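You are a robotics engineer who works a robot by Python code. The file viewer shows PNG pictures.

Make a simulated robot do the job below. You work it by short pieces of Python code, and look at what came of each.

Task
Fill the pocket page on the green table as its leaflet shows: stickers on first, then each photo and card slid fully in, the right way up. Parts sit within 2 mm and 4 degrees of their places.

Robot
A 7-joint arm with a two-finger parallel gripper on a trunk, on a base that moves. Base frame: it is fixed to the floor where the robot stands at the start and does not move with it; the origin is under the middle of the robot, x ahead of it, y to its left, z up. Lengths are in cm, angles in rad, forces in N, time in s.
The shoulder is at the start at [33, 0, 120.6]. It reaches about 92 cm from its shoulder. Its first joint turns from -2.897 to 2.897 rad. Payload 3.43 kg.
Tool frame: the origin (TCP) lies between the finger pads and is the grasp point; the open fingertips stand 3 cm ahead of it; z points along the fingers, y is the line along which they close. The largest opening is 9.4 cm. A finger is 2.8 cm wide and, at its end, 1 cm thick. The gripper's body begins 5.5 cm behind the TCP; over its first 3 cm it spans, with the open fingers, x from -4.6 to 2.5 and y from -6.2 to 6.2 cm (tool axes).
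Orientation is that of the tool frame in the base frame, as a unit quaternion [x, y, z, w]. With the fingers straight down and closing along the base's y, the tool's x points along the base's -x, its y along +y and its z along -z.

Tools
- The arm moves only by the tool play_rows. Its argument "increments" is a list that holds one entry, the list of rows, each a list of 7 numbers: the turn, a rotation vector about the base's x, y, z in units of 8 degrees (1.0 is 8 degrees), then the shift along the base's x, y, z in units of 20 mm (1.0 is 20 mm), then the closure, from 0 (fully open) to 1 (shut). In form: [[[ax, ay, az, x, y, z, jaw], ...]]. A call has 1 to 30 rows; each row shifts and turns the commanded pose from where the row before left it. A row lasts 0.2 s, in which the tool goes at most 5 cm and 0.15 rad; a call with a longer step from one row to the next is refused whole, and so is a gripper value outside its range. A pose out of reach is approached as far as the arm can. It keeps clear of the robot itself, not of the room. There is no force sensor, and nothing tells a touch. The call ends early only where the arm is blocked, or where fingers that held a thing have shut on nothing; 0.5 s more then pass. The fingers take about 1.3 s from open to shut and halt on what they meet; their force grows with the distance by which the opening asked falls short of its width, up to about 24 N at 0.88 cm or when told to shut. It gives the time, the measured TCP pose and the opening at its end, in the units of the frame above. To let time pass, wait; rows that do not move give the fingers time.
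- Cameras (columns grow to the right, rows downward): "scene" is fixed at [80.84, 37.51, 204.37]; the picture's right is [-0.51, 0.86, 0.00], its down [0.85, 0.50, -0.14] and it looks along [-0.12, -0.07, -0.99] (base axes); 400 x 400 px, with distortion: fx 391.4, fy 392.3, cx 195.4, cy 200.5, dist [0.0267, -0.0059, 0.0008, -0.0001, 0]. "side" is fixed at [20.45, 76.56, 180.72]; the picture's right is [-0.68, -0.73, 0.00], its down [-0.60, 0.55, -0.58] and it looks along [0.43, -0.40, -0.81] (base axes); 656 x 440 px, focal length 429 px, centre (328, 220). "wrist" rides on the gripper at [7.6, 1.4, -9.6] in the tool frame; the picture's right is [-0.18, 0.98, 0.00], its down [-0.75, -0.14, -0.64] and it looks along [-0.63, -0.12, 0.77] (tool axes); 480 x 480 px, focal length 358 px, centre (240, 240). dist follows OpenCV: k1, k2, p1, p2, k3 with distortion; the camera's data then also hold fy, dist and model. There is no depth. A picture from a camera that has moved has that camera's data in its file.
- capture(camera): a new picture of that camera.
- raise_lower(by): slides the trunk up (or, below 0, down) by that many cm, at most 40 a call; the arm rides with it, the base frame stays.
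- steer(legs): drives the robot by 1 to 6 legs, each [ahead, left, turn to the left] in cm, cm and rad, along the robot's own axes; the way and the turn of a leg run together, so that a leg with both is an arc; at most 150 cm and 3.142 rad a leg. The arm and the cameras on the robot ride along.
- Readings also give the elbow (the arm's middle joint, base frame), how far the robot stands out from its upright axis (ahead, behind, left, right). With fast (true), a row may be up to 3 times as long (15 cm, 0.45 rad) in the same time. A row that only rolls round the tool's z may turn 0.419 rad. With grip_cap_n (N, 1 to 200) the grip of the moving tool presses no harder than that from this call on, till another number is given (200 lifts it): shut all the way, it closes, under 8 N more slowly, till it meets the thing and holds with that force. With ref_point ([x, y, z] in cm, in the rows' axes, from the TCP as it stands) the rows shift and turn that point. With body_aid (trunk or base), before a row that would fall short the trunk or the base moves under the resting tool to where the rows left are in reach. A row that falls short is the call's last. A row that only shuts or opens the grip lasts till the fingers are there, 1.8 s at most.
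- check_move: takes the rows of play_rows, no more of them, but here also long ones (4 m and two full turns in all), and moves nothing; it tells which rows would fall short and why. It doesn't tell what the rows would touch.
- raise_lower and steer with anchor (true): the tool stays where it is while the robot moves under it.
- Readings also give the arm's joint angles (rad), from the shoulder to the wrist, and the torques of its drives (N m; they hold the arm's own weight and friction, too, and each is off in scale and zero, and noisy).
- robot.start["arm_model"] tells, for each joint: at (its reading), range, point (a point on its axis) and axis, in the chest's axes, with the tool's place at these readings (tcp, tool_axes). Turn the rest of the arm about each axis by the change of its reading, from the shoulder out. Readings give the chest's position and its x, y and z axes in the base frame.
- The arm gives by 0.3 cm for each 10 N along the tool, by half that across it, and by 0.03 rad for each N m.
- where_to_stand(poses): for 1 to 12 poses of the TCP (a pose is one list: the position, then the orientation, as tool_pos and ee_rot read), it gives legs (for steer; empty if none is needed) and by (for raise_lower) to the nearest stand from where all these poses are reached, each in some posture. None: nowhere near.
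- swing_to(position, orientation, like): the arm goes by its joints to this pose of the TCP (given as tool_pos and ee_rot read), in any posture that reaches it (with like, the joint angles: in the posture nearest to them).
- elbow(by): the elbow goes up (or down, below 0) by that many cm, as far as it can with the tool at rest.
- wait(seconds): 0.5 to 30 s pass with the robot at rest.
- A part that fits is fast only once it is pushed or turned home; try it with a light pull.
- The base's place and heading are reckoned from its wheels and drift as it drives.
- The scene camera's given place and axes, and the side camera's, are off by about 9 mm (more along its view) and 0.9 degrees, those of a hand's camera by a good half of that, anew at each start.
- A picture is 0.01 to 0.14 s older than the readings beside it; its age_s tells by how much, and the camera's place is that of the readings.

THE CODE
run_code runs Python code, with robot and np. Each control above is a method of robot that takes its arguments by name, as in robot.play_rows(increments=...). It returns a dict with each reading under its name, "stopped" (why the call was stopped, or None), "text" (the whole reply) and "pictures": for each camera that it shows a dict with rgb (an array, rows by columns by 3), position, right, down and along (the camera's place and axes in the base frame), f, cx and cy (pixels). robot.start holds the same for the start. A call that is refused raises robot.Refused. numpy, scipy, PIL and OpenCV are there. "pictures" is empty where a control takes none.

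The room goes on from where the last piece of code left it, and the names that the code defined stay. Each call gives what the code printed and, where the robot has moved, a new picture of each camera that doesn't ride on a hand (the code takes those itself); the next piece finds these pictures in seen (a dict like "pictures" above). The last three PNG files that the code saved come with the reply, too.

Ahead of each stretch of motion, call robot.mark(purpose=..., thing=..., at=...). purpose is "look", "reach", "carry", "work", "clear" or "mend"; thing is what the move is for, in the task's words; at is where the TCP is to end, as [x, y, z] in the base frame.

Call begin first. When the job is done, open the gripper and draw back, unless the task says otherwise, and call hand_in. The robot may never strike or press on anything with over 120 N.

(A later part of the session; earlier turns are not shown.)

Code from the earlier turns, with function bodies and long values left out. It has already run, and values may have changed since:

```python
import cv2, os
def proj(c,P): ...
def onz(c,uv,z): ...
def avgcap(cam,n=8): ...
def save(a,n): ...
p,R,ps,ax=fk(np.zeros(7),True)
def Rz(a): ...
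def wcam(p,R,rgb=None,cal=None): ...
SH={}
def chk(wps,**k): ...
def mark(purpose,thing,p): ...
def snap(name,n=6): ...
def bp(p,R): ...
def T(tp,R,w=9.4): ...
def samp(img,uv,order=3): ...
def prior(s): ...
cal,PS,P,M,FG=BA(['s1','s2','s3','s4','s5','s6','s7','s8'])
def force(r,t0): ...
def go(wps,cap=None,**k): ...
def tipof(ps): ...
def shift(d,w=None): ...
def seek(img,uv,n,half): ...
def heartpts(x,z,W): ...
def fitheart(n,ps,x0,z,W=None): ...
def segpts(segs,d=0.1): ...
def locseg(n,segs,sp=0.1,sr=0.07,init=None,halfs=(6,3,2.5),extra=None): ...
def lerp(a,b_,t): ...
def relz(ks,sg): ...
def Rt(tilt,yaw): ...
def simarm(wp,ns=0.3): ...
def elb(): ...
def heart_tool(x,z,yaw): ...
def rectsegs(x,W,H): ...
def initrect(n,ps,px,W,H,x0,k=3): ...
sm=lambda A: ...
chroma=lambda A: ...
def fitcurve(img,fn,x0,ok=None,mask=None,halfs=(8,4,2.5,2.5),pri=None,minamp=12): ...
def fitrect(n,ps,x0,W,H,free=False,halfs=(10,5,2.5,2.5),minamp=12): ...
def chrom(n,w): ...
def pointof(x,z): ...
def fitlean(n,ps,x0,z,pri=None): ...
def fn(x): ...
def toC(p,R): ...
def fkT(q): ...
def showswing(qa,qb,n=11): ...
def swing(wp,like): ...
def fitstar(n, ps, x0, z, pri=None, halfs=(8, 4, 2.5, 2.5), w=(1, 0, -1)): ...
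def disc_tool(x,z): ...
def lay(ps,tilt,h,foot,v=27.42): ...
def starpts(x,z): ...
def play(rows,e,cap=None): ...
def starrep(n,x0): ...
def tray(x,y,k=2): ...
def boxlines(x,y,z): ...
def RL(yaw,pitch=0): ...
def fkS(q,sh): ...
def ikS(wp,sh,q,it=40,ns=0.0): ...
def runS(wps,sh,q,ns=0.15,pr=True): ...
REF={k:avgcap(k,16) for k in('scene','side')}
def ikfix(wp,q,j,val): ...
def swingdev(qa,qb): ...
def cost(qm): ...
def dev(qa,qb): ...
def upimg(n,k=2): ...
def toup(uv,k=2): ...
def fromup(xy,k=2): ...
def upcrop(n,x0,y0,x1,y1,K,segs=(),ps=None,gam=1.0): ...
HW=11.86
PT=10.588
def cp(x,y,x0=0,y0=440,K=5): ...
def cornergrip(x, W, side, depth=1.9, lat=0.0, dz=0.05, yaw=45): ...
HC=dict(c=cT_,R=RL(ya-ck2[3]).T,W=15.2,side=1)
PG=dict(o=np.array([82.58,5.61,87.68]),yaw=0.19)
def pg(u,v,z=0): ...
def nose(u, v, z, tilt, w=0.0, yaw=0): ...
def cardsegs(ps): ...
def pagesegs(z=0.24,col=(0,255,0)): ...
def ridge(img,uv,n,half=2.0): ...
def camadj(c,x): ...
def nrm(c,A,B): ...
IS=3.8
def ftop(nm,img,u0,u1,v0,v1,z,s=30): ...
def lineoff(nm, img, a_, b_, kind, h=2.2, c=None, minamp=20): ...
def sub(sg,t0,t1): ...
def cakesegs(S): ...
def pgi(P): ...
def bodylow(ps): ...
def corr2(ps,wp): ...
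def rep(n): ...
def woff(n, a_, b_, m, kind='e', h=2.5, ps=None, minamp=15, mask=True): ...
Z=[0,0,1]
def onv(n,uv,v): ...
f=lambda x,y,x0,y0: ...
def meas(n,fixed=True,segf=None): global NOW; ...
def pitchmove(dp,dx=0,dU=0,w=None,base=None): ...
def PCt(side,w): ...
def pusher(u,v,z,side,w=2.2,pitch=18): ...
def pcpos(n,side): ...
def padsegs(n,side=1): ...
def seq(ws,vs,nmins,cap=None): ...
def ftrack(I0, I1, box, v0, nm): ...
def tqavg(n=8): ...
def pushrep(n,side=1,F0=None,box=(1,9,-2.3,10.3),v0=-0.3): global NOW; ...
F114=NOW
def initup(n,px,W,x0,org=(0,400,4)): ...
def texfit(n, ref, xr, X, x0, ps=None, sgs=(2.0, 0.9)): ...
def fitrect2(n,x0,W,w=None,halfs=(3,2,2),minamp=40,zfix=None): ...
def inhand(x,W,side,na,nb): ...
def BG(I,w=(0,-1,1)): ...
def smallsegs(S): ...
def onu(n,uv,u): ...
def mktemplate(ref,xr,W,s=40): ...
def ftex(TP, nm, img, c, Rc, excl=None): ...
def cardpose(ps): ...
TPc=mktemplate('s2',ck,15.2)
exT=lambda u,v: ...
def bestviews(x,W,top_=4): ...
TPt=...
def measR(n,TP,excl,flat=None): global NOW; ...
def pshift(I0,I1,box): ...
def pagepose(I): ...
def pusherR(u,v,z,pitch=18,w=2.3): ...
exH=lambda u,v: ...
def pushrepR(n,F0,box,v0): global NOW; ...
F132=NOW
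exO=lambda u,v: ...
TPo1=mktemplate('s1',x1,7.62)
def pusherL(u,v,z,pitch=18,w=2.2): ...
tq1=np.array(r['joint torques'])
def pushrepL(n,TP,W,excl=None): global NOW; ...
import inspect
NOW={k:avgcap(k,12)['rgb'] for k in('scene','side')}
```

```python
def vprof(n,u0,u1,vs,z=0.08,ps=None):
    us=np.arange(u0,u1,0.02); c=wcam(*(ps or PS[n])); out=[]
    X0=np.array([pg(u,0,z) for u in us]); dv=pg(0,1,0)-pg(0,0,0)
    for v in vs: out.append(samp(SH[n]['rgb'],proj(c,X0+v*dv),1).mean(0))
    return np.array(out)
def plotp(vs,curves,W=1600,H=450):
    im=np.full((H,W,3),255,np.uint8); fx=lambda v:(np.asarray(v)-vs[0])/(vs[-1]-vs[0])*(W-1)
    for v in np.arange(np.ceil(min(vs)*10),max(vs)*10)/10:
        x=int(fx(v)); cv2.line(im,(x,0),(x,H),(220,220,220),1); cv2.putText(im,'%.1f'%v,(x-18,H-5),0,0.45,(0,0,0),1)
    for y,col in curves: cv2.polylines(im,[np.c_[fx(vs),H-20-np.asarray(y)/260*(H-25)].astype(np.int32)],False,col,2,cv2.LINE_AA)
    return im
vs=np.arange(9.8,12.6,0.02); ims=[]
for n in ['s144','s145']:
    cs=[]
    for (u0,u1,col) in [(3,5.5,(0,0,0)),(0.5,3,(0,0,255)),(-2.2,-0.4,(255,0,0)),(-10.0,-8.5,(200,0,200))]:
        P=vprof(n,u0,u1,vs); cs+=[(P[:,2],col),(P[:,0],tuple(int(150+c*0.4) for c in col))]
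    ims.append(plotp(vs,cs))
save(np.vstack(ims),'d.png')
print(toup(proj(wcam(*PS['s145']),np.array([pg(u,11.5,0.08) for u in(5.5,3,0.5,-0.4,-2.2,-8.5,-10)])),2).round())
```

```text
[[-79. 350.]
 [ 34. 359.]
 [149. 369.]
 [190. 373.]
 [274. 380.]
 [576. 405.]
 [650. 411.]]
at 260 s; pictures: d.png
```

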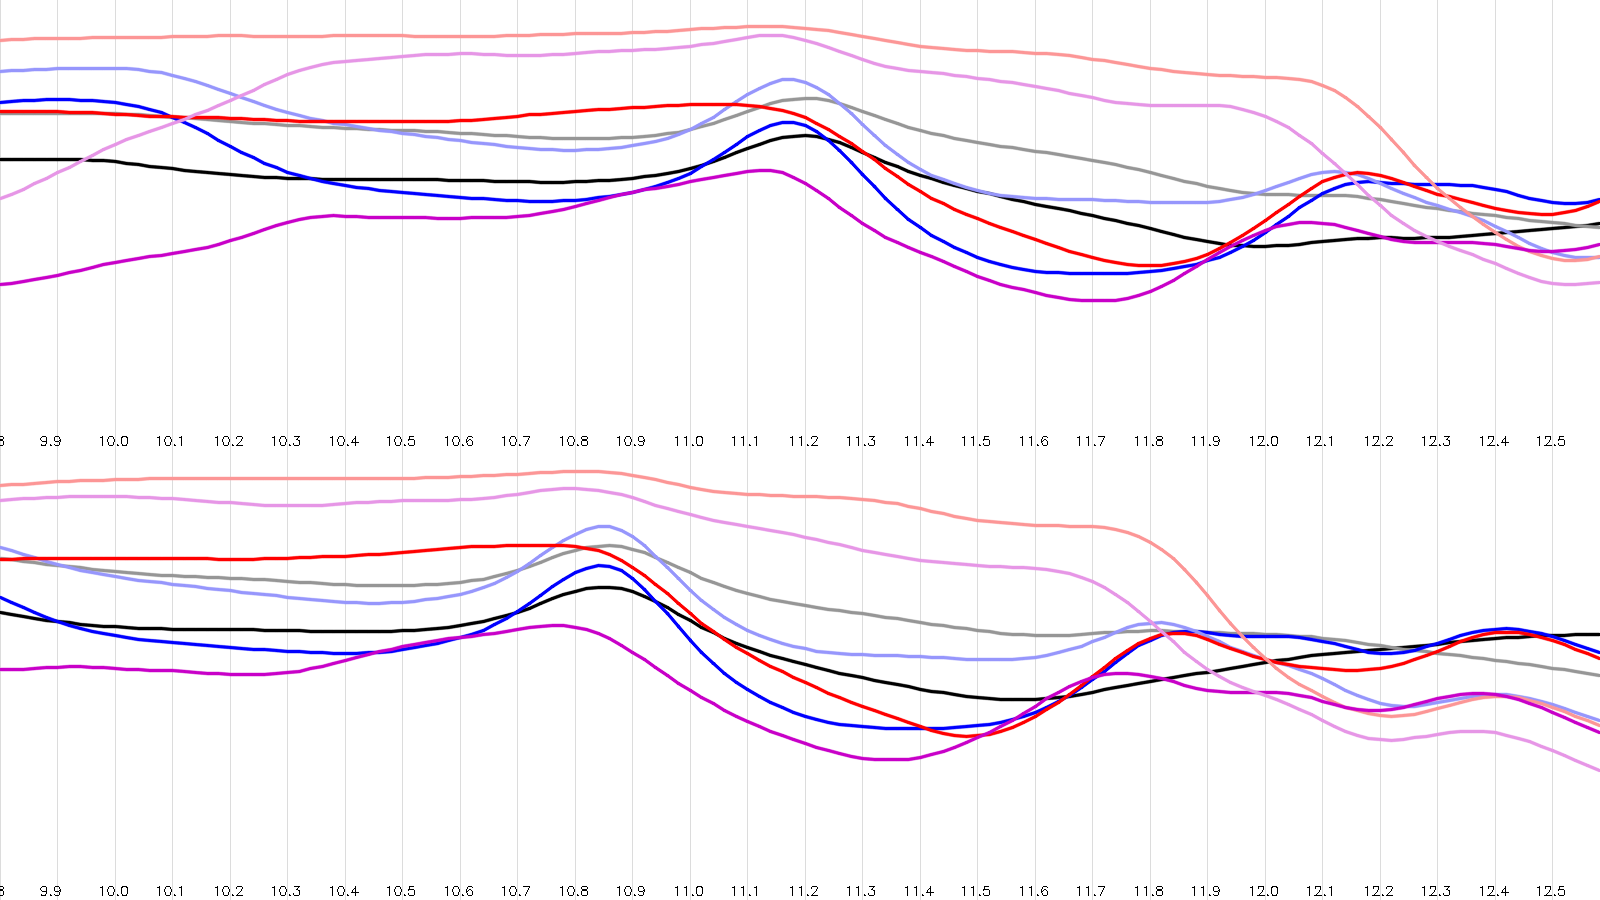

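```python
def gaps(NOW,items=None):
    for nm in NOW:
        for name,TP,W,u,v,sv,sd in items or [('cake',TPc,15.2,PT/2,3.85,-IS,1),('teal',TPt,7.62,PT/2,-7.75,-IS,-1),('orange',TPo1,7.62,-PT/2,7.7,IS,1)]:
            x=ftex(TP,nm,NOW[nm],pg(u,v,0.04),Rz(PG['yaw']))[0]; s=lineoff(nm,NOW[nm],pg(u-4.3,sv,.13),pg(u+4.3,sv,.13),'r',1.6)
            print(nm,name,'centre u %.2f v %.2f yaw %.2f'%(u+x[0],v+x[1],x[2]),'seam %.2f'%(sv+s[0]),s[1],'lead-seam centre %.2f'%(sd*(v+x[1]-sd*W/2-sv-s[0])),'trail %.2f'%(v+x[1]+sd*W/2))
gaps(NOW)
print(pagepose(NOW))
```

```text
scene cake centre u 5.47 v 3.94 yaw -0.61 seam -3.64 -0.16 lead-seam centre -0.02 trail 11.54
scene teal centre u 5.29 v -7.74 yaw 0.03 seam -3.64 -0.16 lead-seam centre 0.29 trail -11.55
scene orange centre u -5.22 v 7.73 yaw 0.48 seam 3.61 0.41 lead-seam centre 0.31 trail 11.54
side cake centre u 5.44 v 3.91 yaw -0.37 seam -3.82 0.23 lead-seam centre 0.13 trail 11.51
side teal centre u 5.24 v -7.78 yaw 0.22 seam -3.82 0.23 lead-seam centre 0.16 trail -11.59
side orange centre u -5.18 v 7.72 yaw 0.31 seam 3.65 0.15 lead-seam centre 0.26 trail 11.53
scene  bottom seam (-0.039, 0.6, 215) inner (-0.161, 0.81, 70) cake (array([ 0.033,  0.098, -0.302]), 0.03) right edge (-0.099, 0.3, 55)
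side  bottom seam (-0.006, 0.28, 215) inner (-0.148, 0.2, 83) cake (array([ 0.035,  0.096, -0.299]), 0.02) right edge (0.004, 0.3, 54)
None
at 260 s; pictures: none, as the robot has not moved
```

```python
vs=np.arange(10.2,13.2,0.02); ims=[]
for n in ['s141','s142','s143','s144','s145']:
    cs=[]
    for (u0,u1,col) in [(0.5,3,(0,0,255)),(-2.2,-0.4,(255,0,0)),(-10.0,-8.5,(200,0,200))]:
        P=vprof(n,u0,u1,vs); cs+=[(P[:,2],col),(P[:,0],tuple(int(150+c*0.4) for c in col))]
    ims.append(plotp(vs,cs,H=350)); print(n,pcpos(n,1),force(SH[n]['r'],tq1)[0])
save(np.vstack(ims),'d.png')
for nm in('scene','side'):
    I=REF[nm]['rgb'] if isinstance(REF[nm],dict) else REF[nm]
    print(nm,'REF top',lineoff(nm,I,pg(1,-IS,.13),pg(PT-1,-IS,.13),'r',1.6),'bottom',lineoff(nm,I,pg(-PT+1,IS,.13),pg(-1,IS,.13),'r',1.6))
    for F,t in((F114,'114'),(F132,'132'),(NOW,'now')): print('  ',t,lineoff(nm,F[nm],pg(-PT+1,IS,.13),pg(-1,IS,.13),'r',1.6),'bottom seam',lineoff(nm,F[nm],pg(-PT,IS-1,.13),pg(-PT,-HW+1,.13),'r',1.8),'cake vs132',ftrack(F132[nm],F[nm],(1,9,-2.8,10.2),0,nm))
```

```text
s141 [-5.263 12.189 -0.228] [0. 0. 0.]
s142 [-5.323 11.733 -0.204] [-1.1  2.   1.2]
s143 [-5.239 11.546 -0.161] [-0.5  0.4  1.3]
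s144 [-5.287 11.427 -0.101] [-0.7  0.8  0.6]
s145 [-5.255 11.109 -0.022] [-0.6  1.2  2.2]
scene REF top (-0.03, -0.15, 83) bottom (-0.005, 0.34, 83)
   114 (-0.127, 0.62, 83) bottom seam (0.017, 0.38, 134) cake vs132 (array([-0.026, -0.237,  0.754]), 0.04)
   132 (0.142, -0.1, 83) bottom seam (-0.03, -0.3, 134) cake vs132 (array([0., 0., 0.]), 0.0)
   now (-0.189, 0.38, 58) bottom seam (0.012, 0.08, 134) cake vs132 (array([ 0.005, -0.136,  0.444]), 0.03)
side REF top (-0.076, 0.15, 83) bottom (-0.024, 0.04, 83)
   114 (-0.184, 0.4, 83) bottom seam (0.03, 0.38, 134) cake vs132 (array([-0.029, -0.234,  0.728]), 0.03)
   132 (0.132, -0.14, 83) bottom seam (-0.032, -0.28, 134) cake vs132 (array([0., 0., 0.]), 0.0)
   now (-0.151, 0.15, 83) bottom seam (0.025, 0.03, 134) cake vs132 (array([ 0.004, -0.136,  0.423]), 0.03)
at 260 s; pictures: d.png
```

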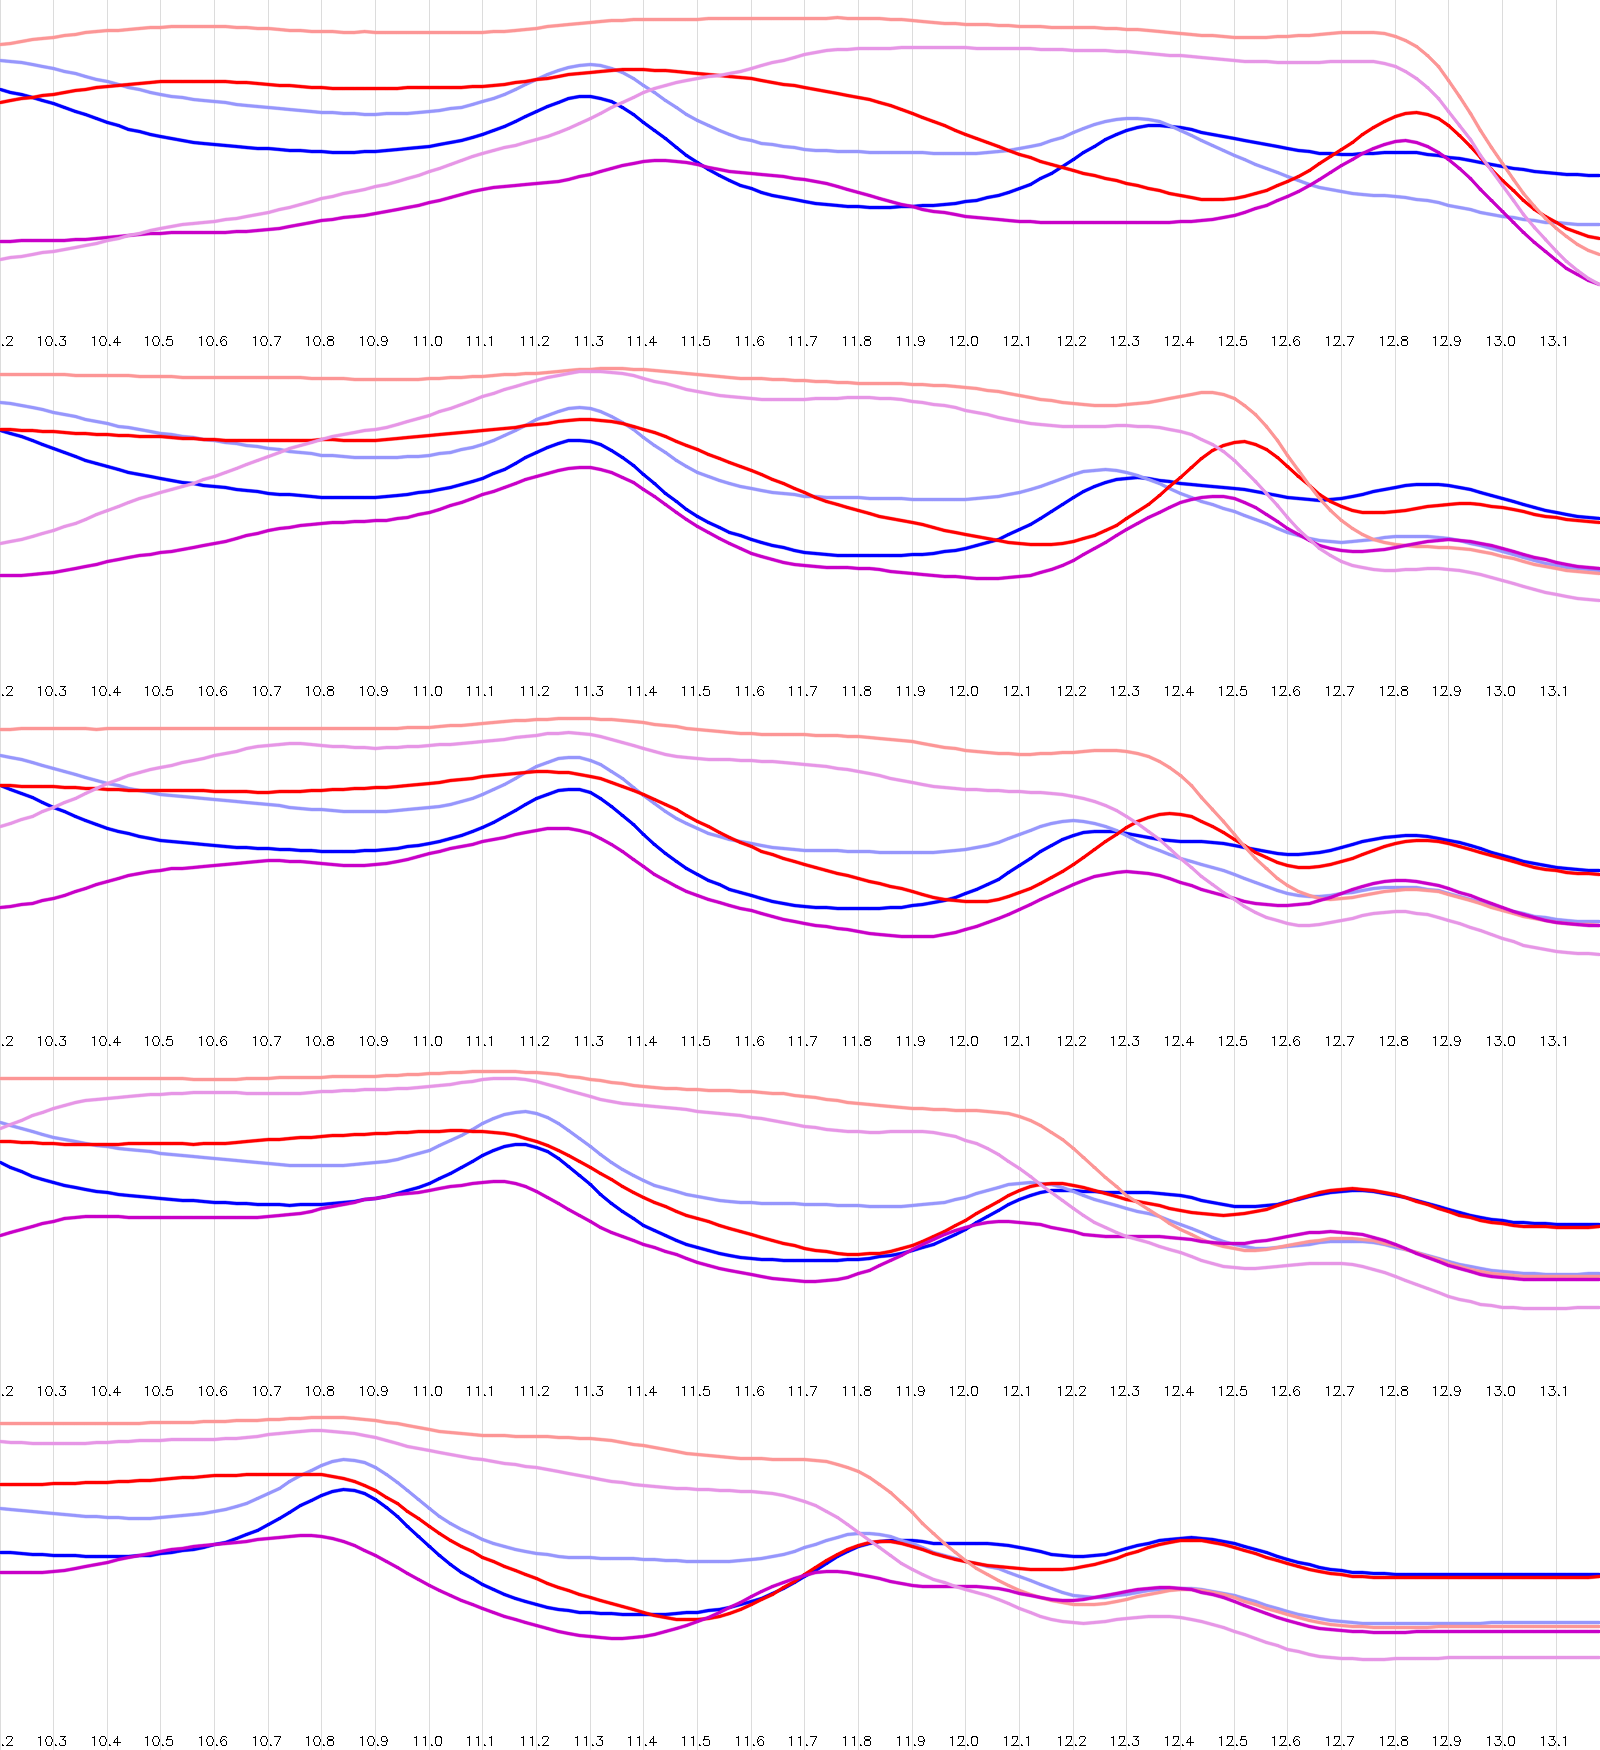

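```python
w1=[pusherL(-5.3,11.12,0.3),pusherL(-5.6,12.6,1.3)]
w2=[T([73.3,20.8,90.8],RL(-8,12),2.0),T([67.7,21.0,90.3],RL(40,8),1.8)]
r=chk(w1+w2,v=2.0)
if 'short' not in r['text'] or 'no row' in r['text'].lower():
    mark('clear','orange card "fifty"',w1[-1][0]); seq([w1[0],w1[1]],[0.25,1.2],[2,2])
    mark('reach','garden photo',w2[-1][0]); go(w2,v=2.5,wv=0.14)
    s=snap('s146',12); PS['s146']=prior(s); save(upcrop('s146',0,0,960,960,3),'a.png')
    F146={k:avgcap(k,12)['rgb'] for k in('scene','side')}; gaps(F146)
```

```text
18 rows: every row is in reach
t 261.6 tip [77.65 19.44 87.83] w 2.19 stop None err [ 0.01 -0.02 -0.13] rot [-0.12 -0.12 -0.09]
   q [-1.634, 1.567, 2.169, 1.578, -0.504, 0.49, 0.712] tq [-0.26, 20.79, -7.37, 0.92, -0.87, 0.95, 0.1] chest [18.9, 17.34, 120.64]
t 264.9 tip [67.77 20.98 90.25] w 1.90 stop None err [ 0.08 -0.03 -0.04] rot [-0.26  0.07  0.19]
   q [-2.641, 0.374, 2.409, 2.405, 0.869, -1.206, 0.648] tq [-0.56, -0.78, -1.14, 8.7, 0.43, 0.73, 0.16] chest [18.92, 17.19, 120.63]
   cam in tool [ 7.69  1.32 -9.77] [-0.06 -0.03  0.23]
scene cake centre u 5.47 v 3.94 yaw -0.61 seam -3.64 -0.2 lead-seam centre -0.03 trail 11.54
scene teal centre u 5.28 v -7.74 yaw 0.02 seam -3.64 -0.2 lead-seam centre 0.29 trail -11.55
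scene orange centre u -5.23 v 7.73 yaw 0.46 seam 3.61 0.4 lead-seam centre 0.31 trail 11.54
side cake centre u 5.44 v 3.91 yaw -0.36 seam -3.82 0.24 lead-seam centre 0.13 trail 11.51
side teal centre u 5.24 v -7.79 yaw 0.29 seam -3.82 0.24 lead-seam centre 0.16 trail -11.60
side orange centre u -5.18 v 7.72 yaw 0.34 seam 3.65 0.17 lead-seam centre 0.26 trail 11.53
at 265 s; pictures: scene, side, a.png
```

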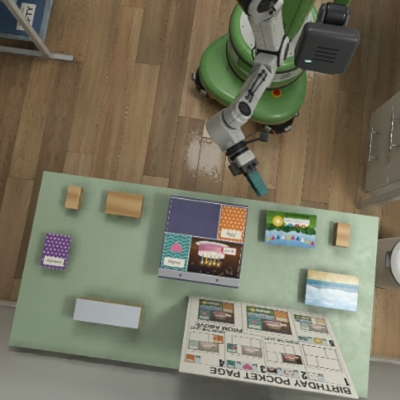

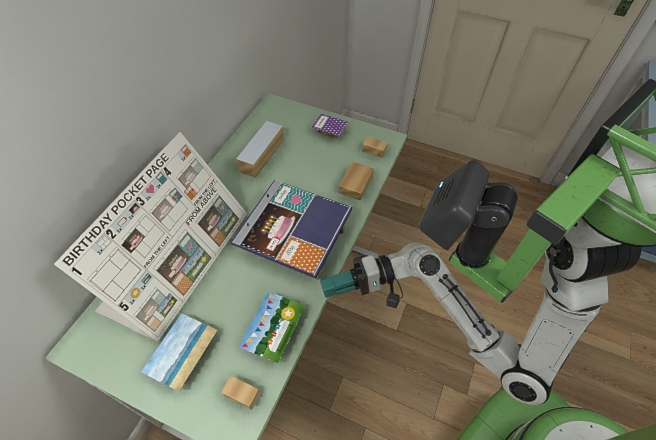

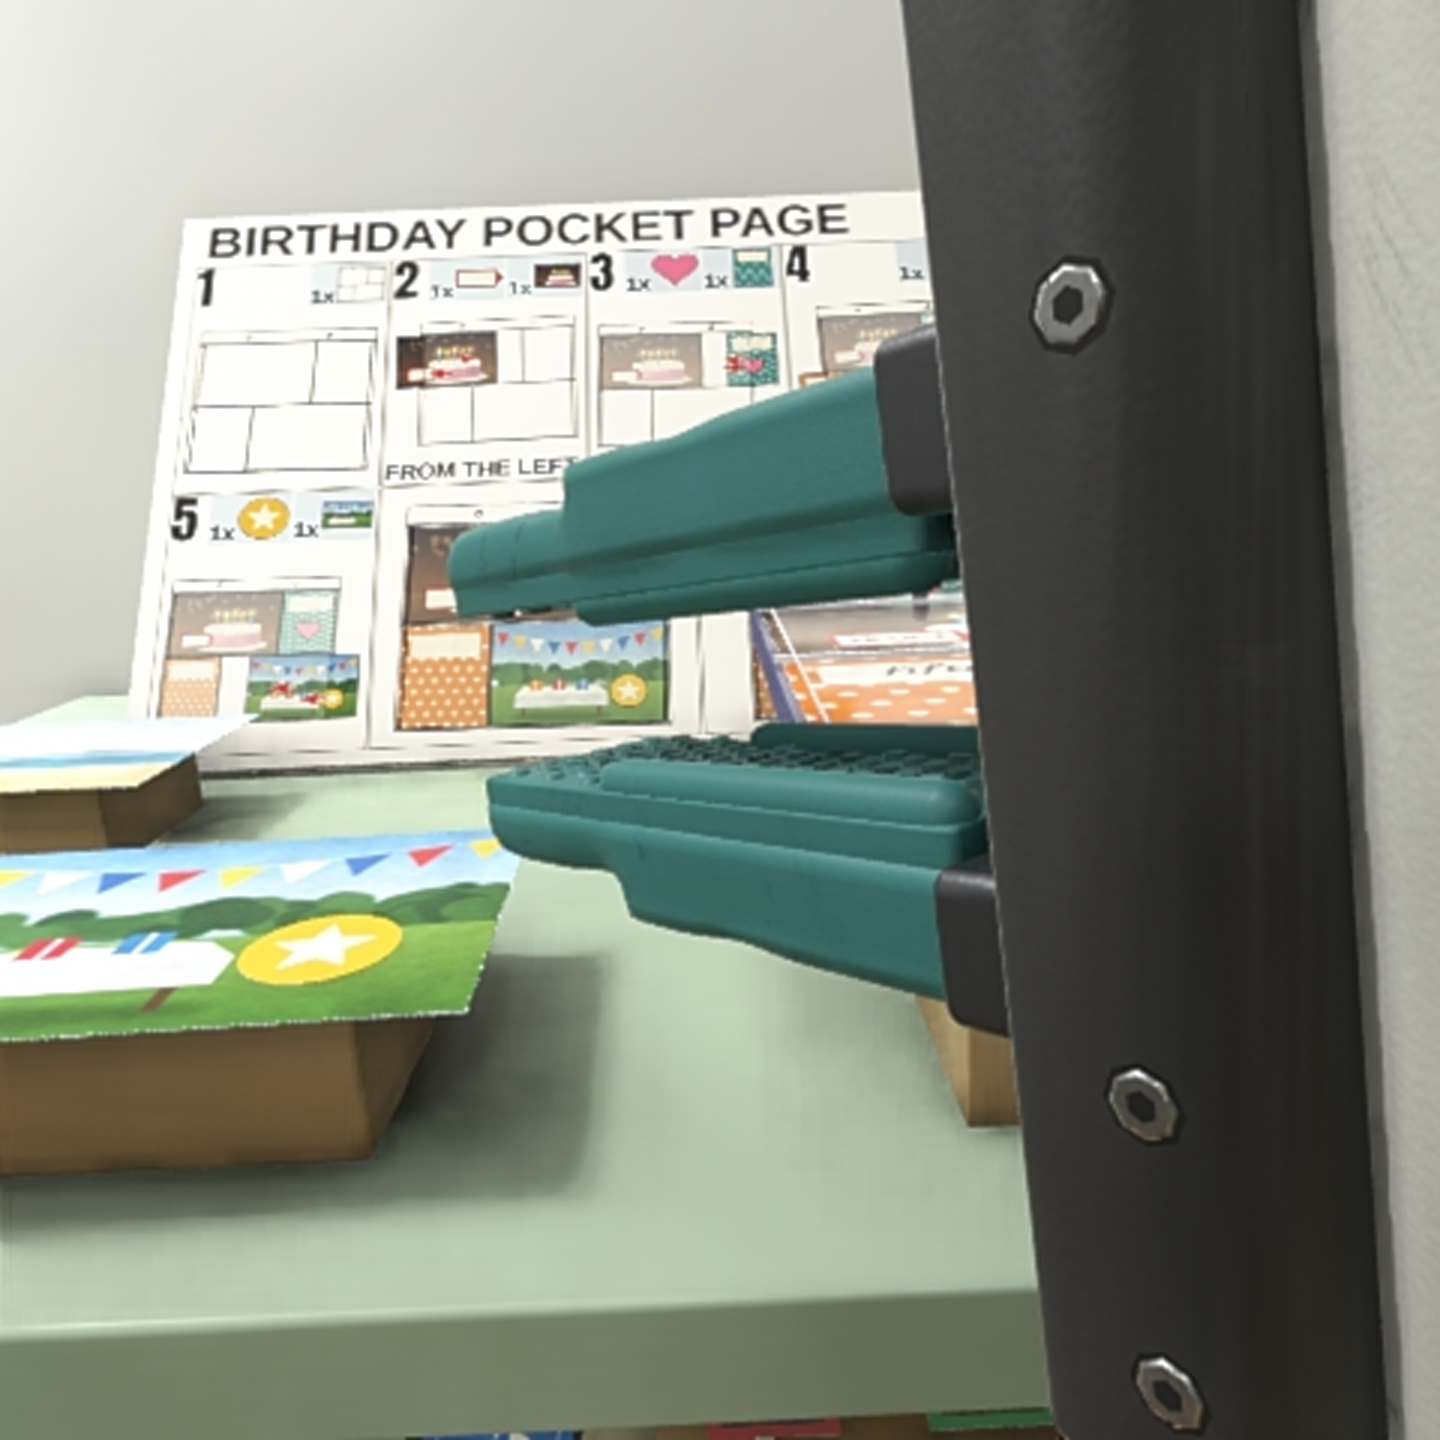

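```python
n='s146'
xg=fitrect(n,PS[n],[75.9,31.6,83.6,2.0],15.2,10.13)
xg2=fitrect2(n,xg,15.2,[0,1,-1],minamp=15)
xg3=fitrect2(n,xg,15.2,None,minamp=15,zfix=83.6)
save(upcrop(n,0,520,420,820,8,rectsegs(xg,15.2,10.13)),'a.png')
S=rectsegs(xg,15.2,10.13)
for nm in F146: print(nm,[lineoff(nm,F146[nm],s_[0],s_[1],'e') for s_ in S])
print([np.round(s_[0],2) for s_ in S])
```

```text
   rect [75.467 31.418 83.765  2.475] rms 0.26 n 264
   rect [75.825 31.508 83.646  2.505] rms 0.26 n 525
   rect [75.506 31.427 83.748  2.434] rms 0.27 n 524
scene [(0.55, -0.24, 149), (-0.12, 0.04, 93), (-0.538, -0.52, 149), (0.171, -0.11, 82)]
side [(0.493, -0.09, 149), (-0.17, -0.75, 68), (-0.515, -0.33, 145), (0.198, 0.38, 93)]
[array([80.2 , 39.23, 83.77]), array([80.86, 24.04, 83.77]), array([70.73, 23.61, 83.77]), array([70.08, 38.79, 83.77])]
at 265 s; pictures: a.png
```

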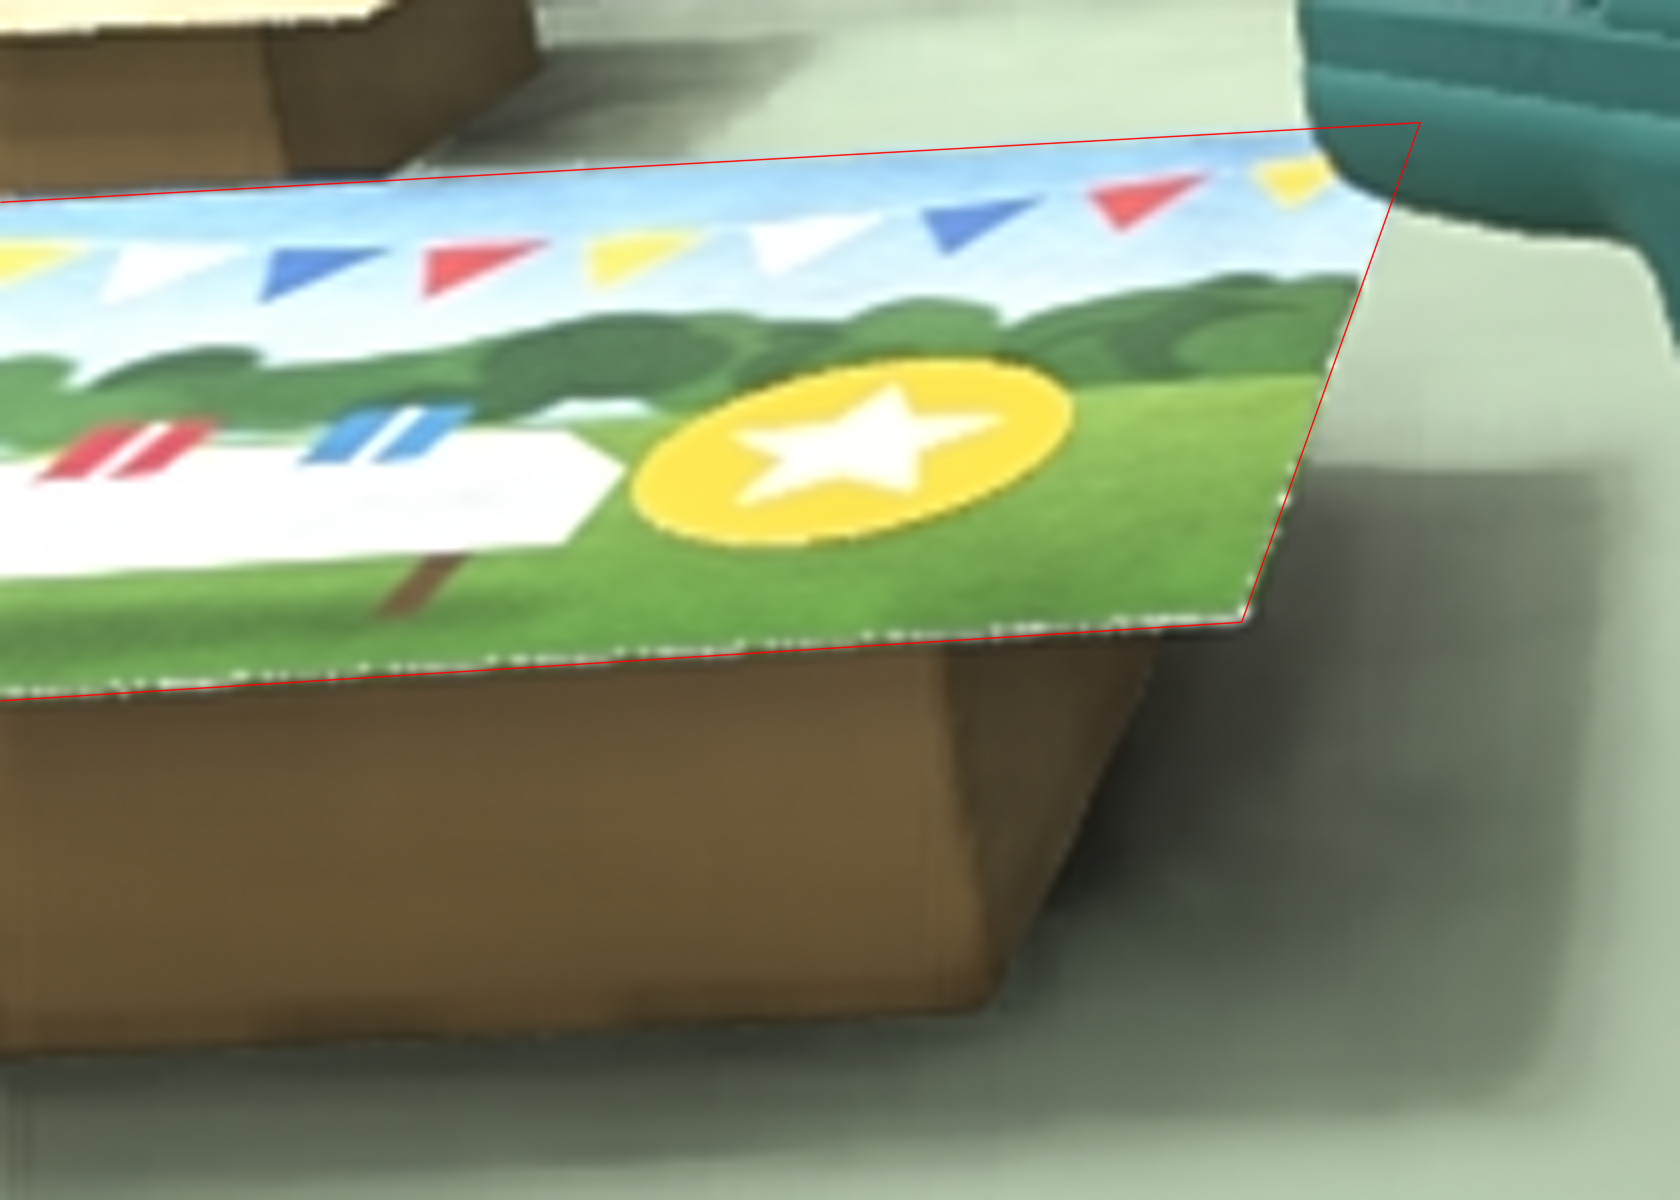

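```python
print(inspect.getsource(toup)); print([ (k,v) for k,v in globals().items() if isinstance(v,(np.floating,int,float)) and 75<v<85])
def fromup(xy):
    xy=np.array(xy,float)/2; return np.c_[480-xy[:,1],xy[:,0]]
print(toup(fromup([[247,771]]),2))
c=wcam(*PS[n])
for zt in(79.3,79.6,79.9): print(zt,onz(c,fromup([[248,772],[10,783],[10,886],[680,860],[648,750]]),zt).round(2).tolist())
xg=np.array([75.98,31.55,83.595,2.45])
for yaw in(45,38,35):
    tg,Rg=cornergrip(xg,15.2,-1,1.85,0.1,yaw=yaw); p=tg-3*Rg[:,2]
    print(yaw,tg.round(2),'body front corners',[(p+Rg@[x,-4.75,-5.55]).round(2) for x in(-2.5,2.5)],'tip corners',[(p+Rg@[x,0,3.05]).round(2) for x in(-1.4,1.4)])
```

```text
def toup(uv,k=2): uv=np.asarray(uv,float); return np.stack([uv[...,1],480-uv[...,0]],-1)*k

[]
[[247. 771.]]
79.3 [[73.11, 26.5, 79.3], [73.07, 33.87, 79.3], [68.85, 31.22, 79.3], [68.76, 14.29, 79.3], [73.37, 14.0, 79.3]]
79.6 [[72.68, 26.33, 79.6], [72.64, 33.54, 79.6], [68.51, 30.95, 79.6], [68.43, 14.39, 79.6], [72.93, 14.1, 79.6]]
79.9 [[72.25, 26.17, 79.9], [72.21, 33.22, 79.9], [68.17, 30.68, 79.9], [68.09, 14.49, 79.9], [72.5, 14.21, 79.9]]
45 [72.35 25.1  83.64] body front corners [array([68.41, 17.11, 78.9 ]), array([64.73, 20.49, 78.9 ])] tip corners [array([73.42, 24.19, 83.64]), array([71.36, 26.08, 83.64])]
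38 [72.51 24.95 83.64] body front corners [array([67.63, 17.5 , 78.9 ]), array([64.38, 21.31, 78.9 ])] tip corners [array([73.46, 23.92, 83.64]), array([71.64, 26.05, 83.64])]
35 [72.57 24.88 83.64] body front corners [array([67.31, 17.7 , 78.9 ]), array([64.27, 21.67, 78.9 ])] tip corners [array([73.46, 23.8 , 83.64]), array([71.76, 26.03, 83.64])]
at 265 s; pictures: none, as the robot has not moved
```

```python
tg,Rg=cornergrip(xg,15.2,-1,1.85,0.05,yaw=36)
TPg=mktemplate('s146',xg2,15.2)
w_=[T(tg-3.3*Rg[:,2]+[0,0,1.5],RL(38.5,1),1.8),T(tg-2.4*Rg[:,2],Rg,1.8)]
r=chk(w_+[T(tg,Rg,1.8)],v=1.5)
mark('reach','garden photo',T(tg,Rg)[0]); go(w_,v=1.5)
n='s147'; s=snap(n,10); PS[n]=prior(s); S=rectsegs(xg,15.2,10.13)
print(woff(n,*S[2],Z,h=4)); print(tipof(PS[n]))
save(upcrop(n,0,250,700,700,5,S),'a.png')
```

```text
9 rows: every row is in reach
t 266.6 tip [70.78 23.47 83.49] w 1.90 stop None err [ 0.08  0.09 -0.16] rot [-0.05 -0.06  0.21]
   q [-2.309, 0.487, 2.26, 2.115, 1.103, -1.168, 0.223] tq [0.31, 3.2, -2.73, 9.0, 0.75, 0.4, 0.2] chest [18.93, 17.19, 120.59]
   cam in tool [ 7.54  1.44 -9.73] [0.05 0.04 0.26]
(-0.017, -0.02, 134)
[70.73478536 23.42678677 83.55704479]
at 267 s; pictures: scene, side, a.png
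```

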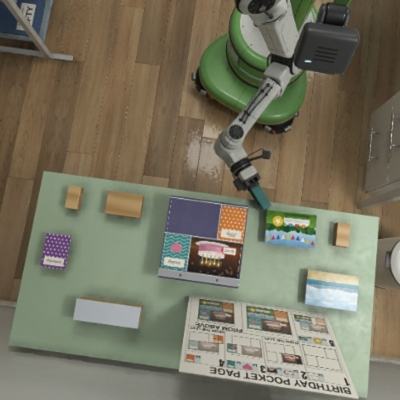

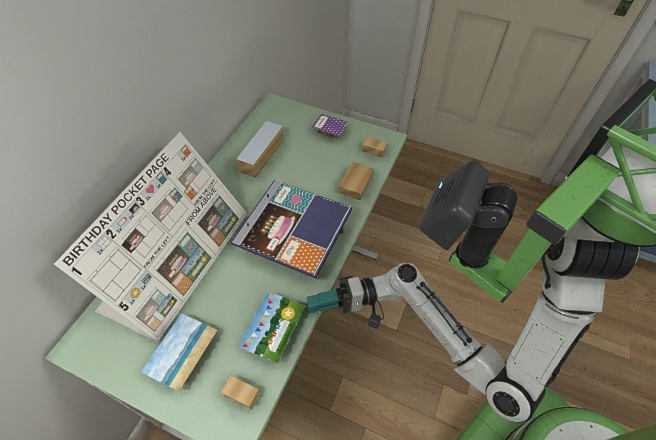

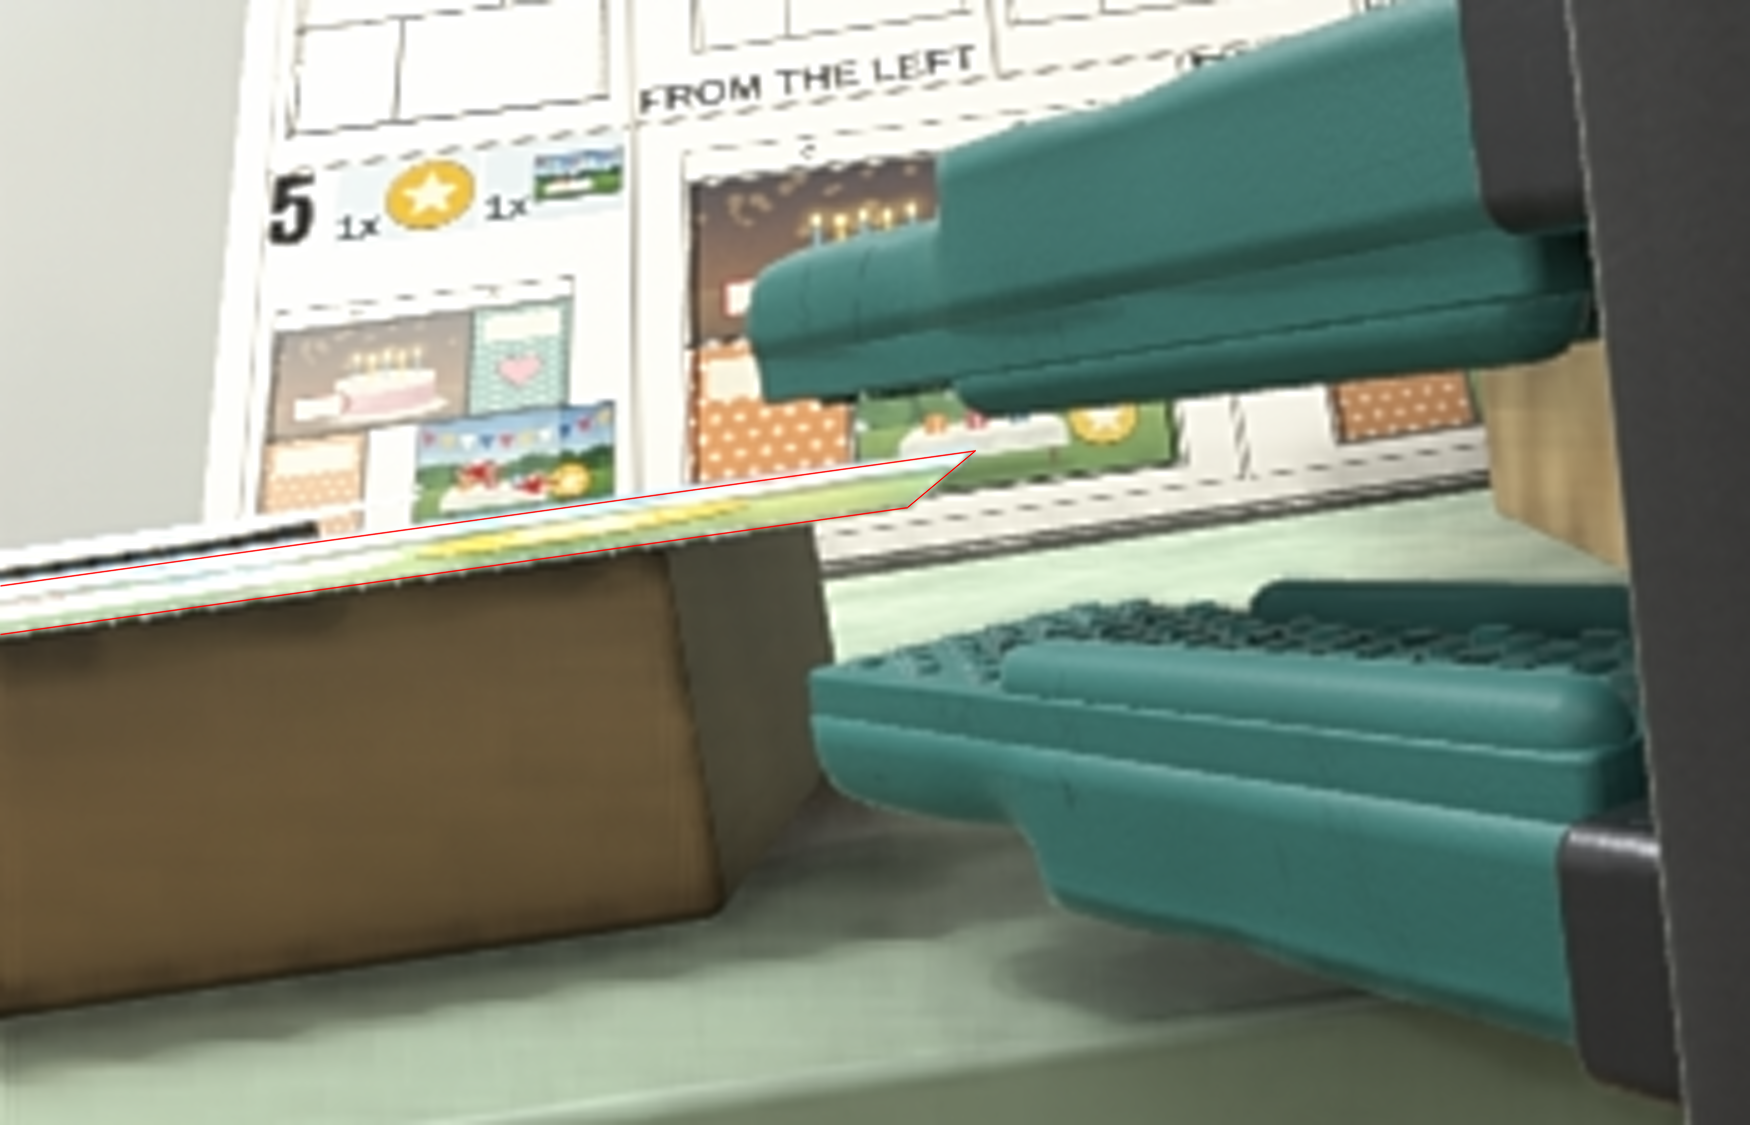

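```python
w_=T(tg+[-0.04,-0.02,0.05],Rg,1.8); mark('reach','garden photo',w_[0]); go([w_],v=0.8,nmin=3)
n='s148'; s=snap(n,6); PS[n]=prior(s); print(woff(n,*S[2],Z,h=4),tipof(PS[n]))
assert abs(tipof(PS[n])[2]-83.6)<0.2
go([shift([0,0,0],0.0)],cap=8,nmin=1)
n='s149'; s=snap(n,6); PS[n]=prior(s); print(woff(n,*S[2],Z,h=4),tipof(PS[n]))
w_=shift([0,0,2]); mark('carry','garden photo',w_[0]); go([w_],v=0.7,nmin=3)
n='s150'; s=snap(n,8); PS[n]=prior(s); inhand(xg,15.2,-1,'s148','s149'); HC['u0']=-PT
save(np.vstack([upcrop(k,0,300,700,600,5,cardsegs(PS[k])) for k in('s149','s150')]),'a.png')
```

```text
t 267.8 tip [72.55 24.88 83.42] w 1.90 stop None err [ 0.02  0.02 -0.26] rot [-0.08  0.16  0.21]
   q [-2.271, 0.459, 2.159, 2.068, 1.072, -1.103, 0.239] tq [0.27, 3.69, -3.12, 8.73, 0.7, 0.5, 0.1] chest [18.93, 17.19, 120.59]
   cam in tool [ 7.54  1.52 -9.66] [0.02 0.02 0.1 ]
(-0.042, 0.04, 148) [72.58677209 24.87009951 83.55386534]
t 269.3 tip [72.56 24.89 83.44] w 0.02 stop None err [ 0.02  0.03 -0.24] rot [-0.08  0.16  0.21]
   q [-2.269, 0.461, 2.159, 2.068, 1.072, -1.105, 0.239] tq [-0.1, 3.06, -2.72, 8.44, 0.63, 0.33, 0.12] chest [18.93, 17.19, 120.59]
   cam in tool [ 7.55  1.51 -9.66] [-0.01  0.03  0.1 ]
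(-0.049, 0.01, 104) [72.57993826 24.88079371 83.55884028]
t 270.4 tip [72.53 24.93 85.46] w 0.02 stop None err [-0.    0.07 -0.21] rot [-0.21  0.26  0.21]
   q [-2.278, 0.463, 2.14, 2.124, 1.028, -1.11, 0.304] tq [-0.19, 3.92, -2.78, 8.95, 0.65, 0.38, 0.16] chest [18.92, 17.19, 120.59]
   cam in tool [ 7.47  1.39 -9.69] [-0.11  0.    0.18]
[3.09 0.02 9.82] 36.20804764426826
at 270 s; pictures: scene, side, a.png
```

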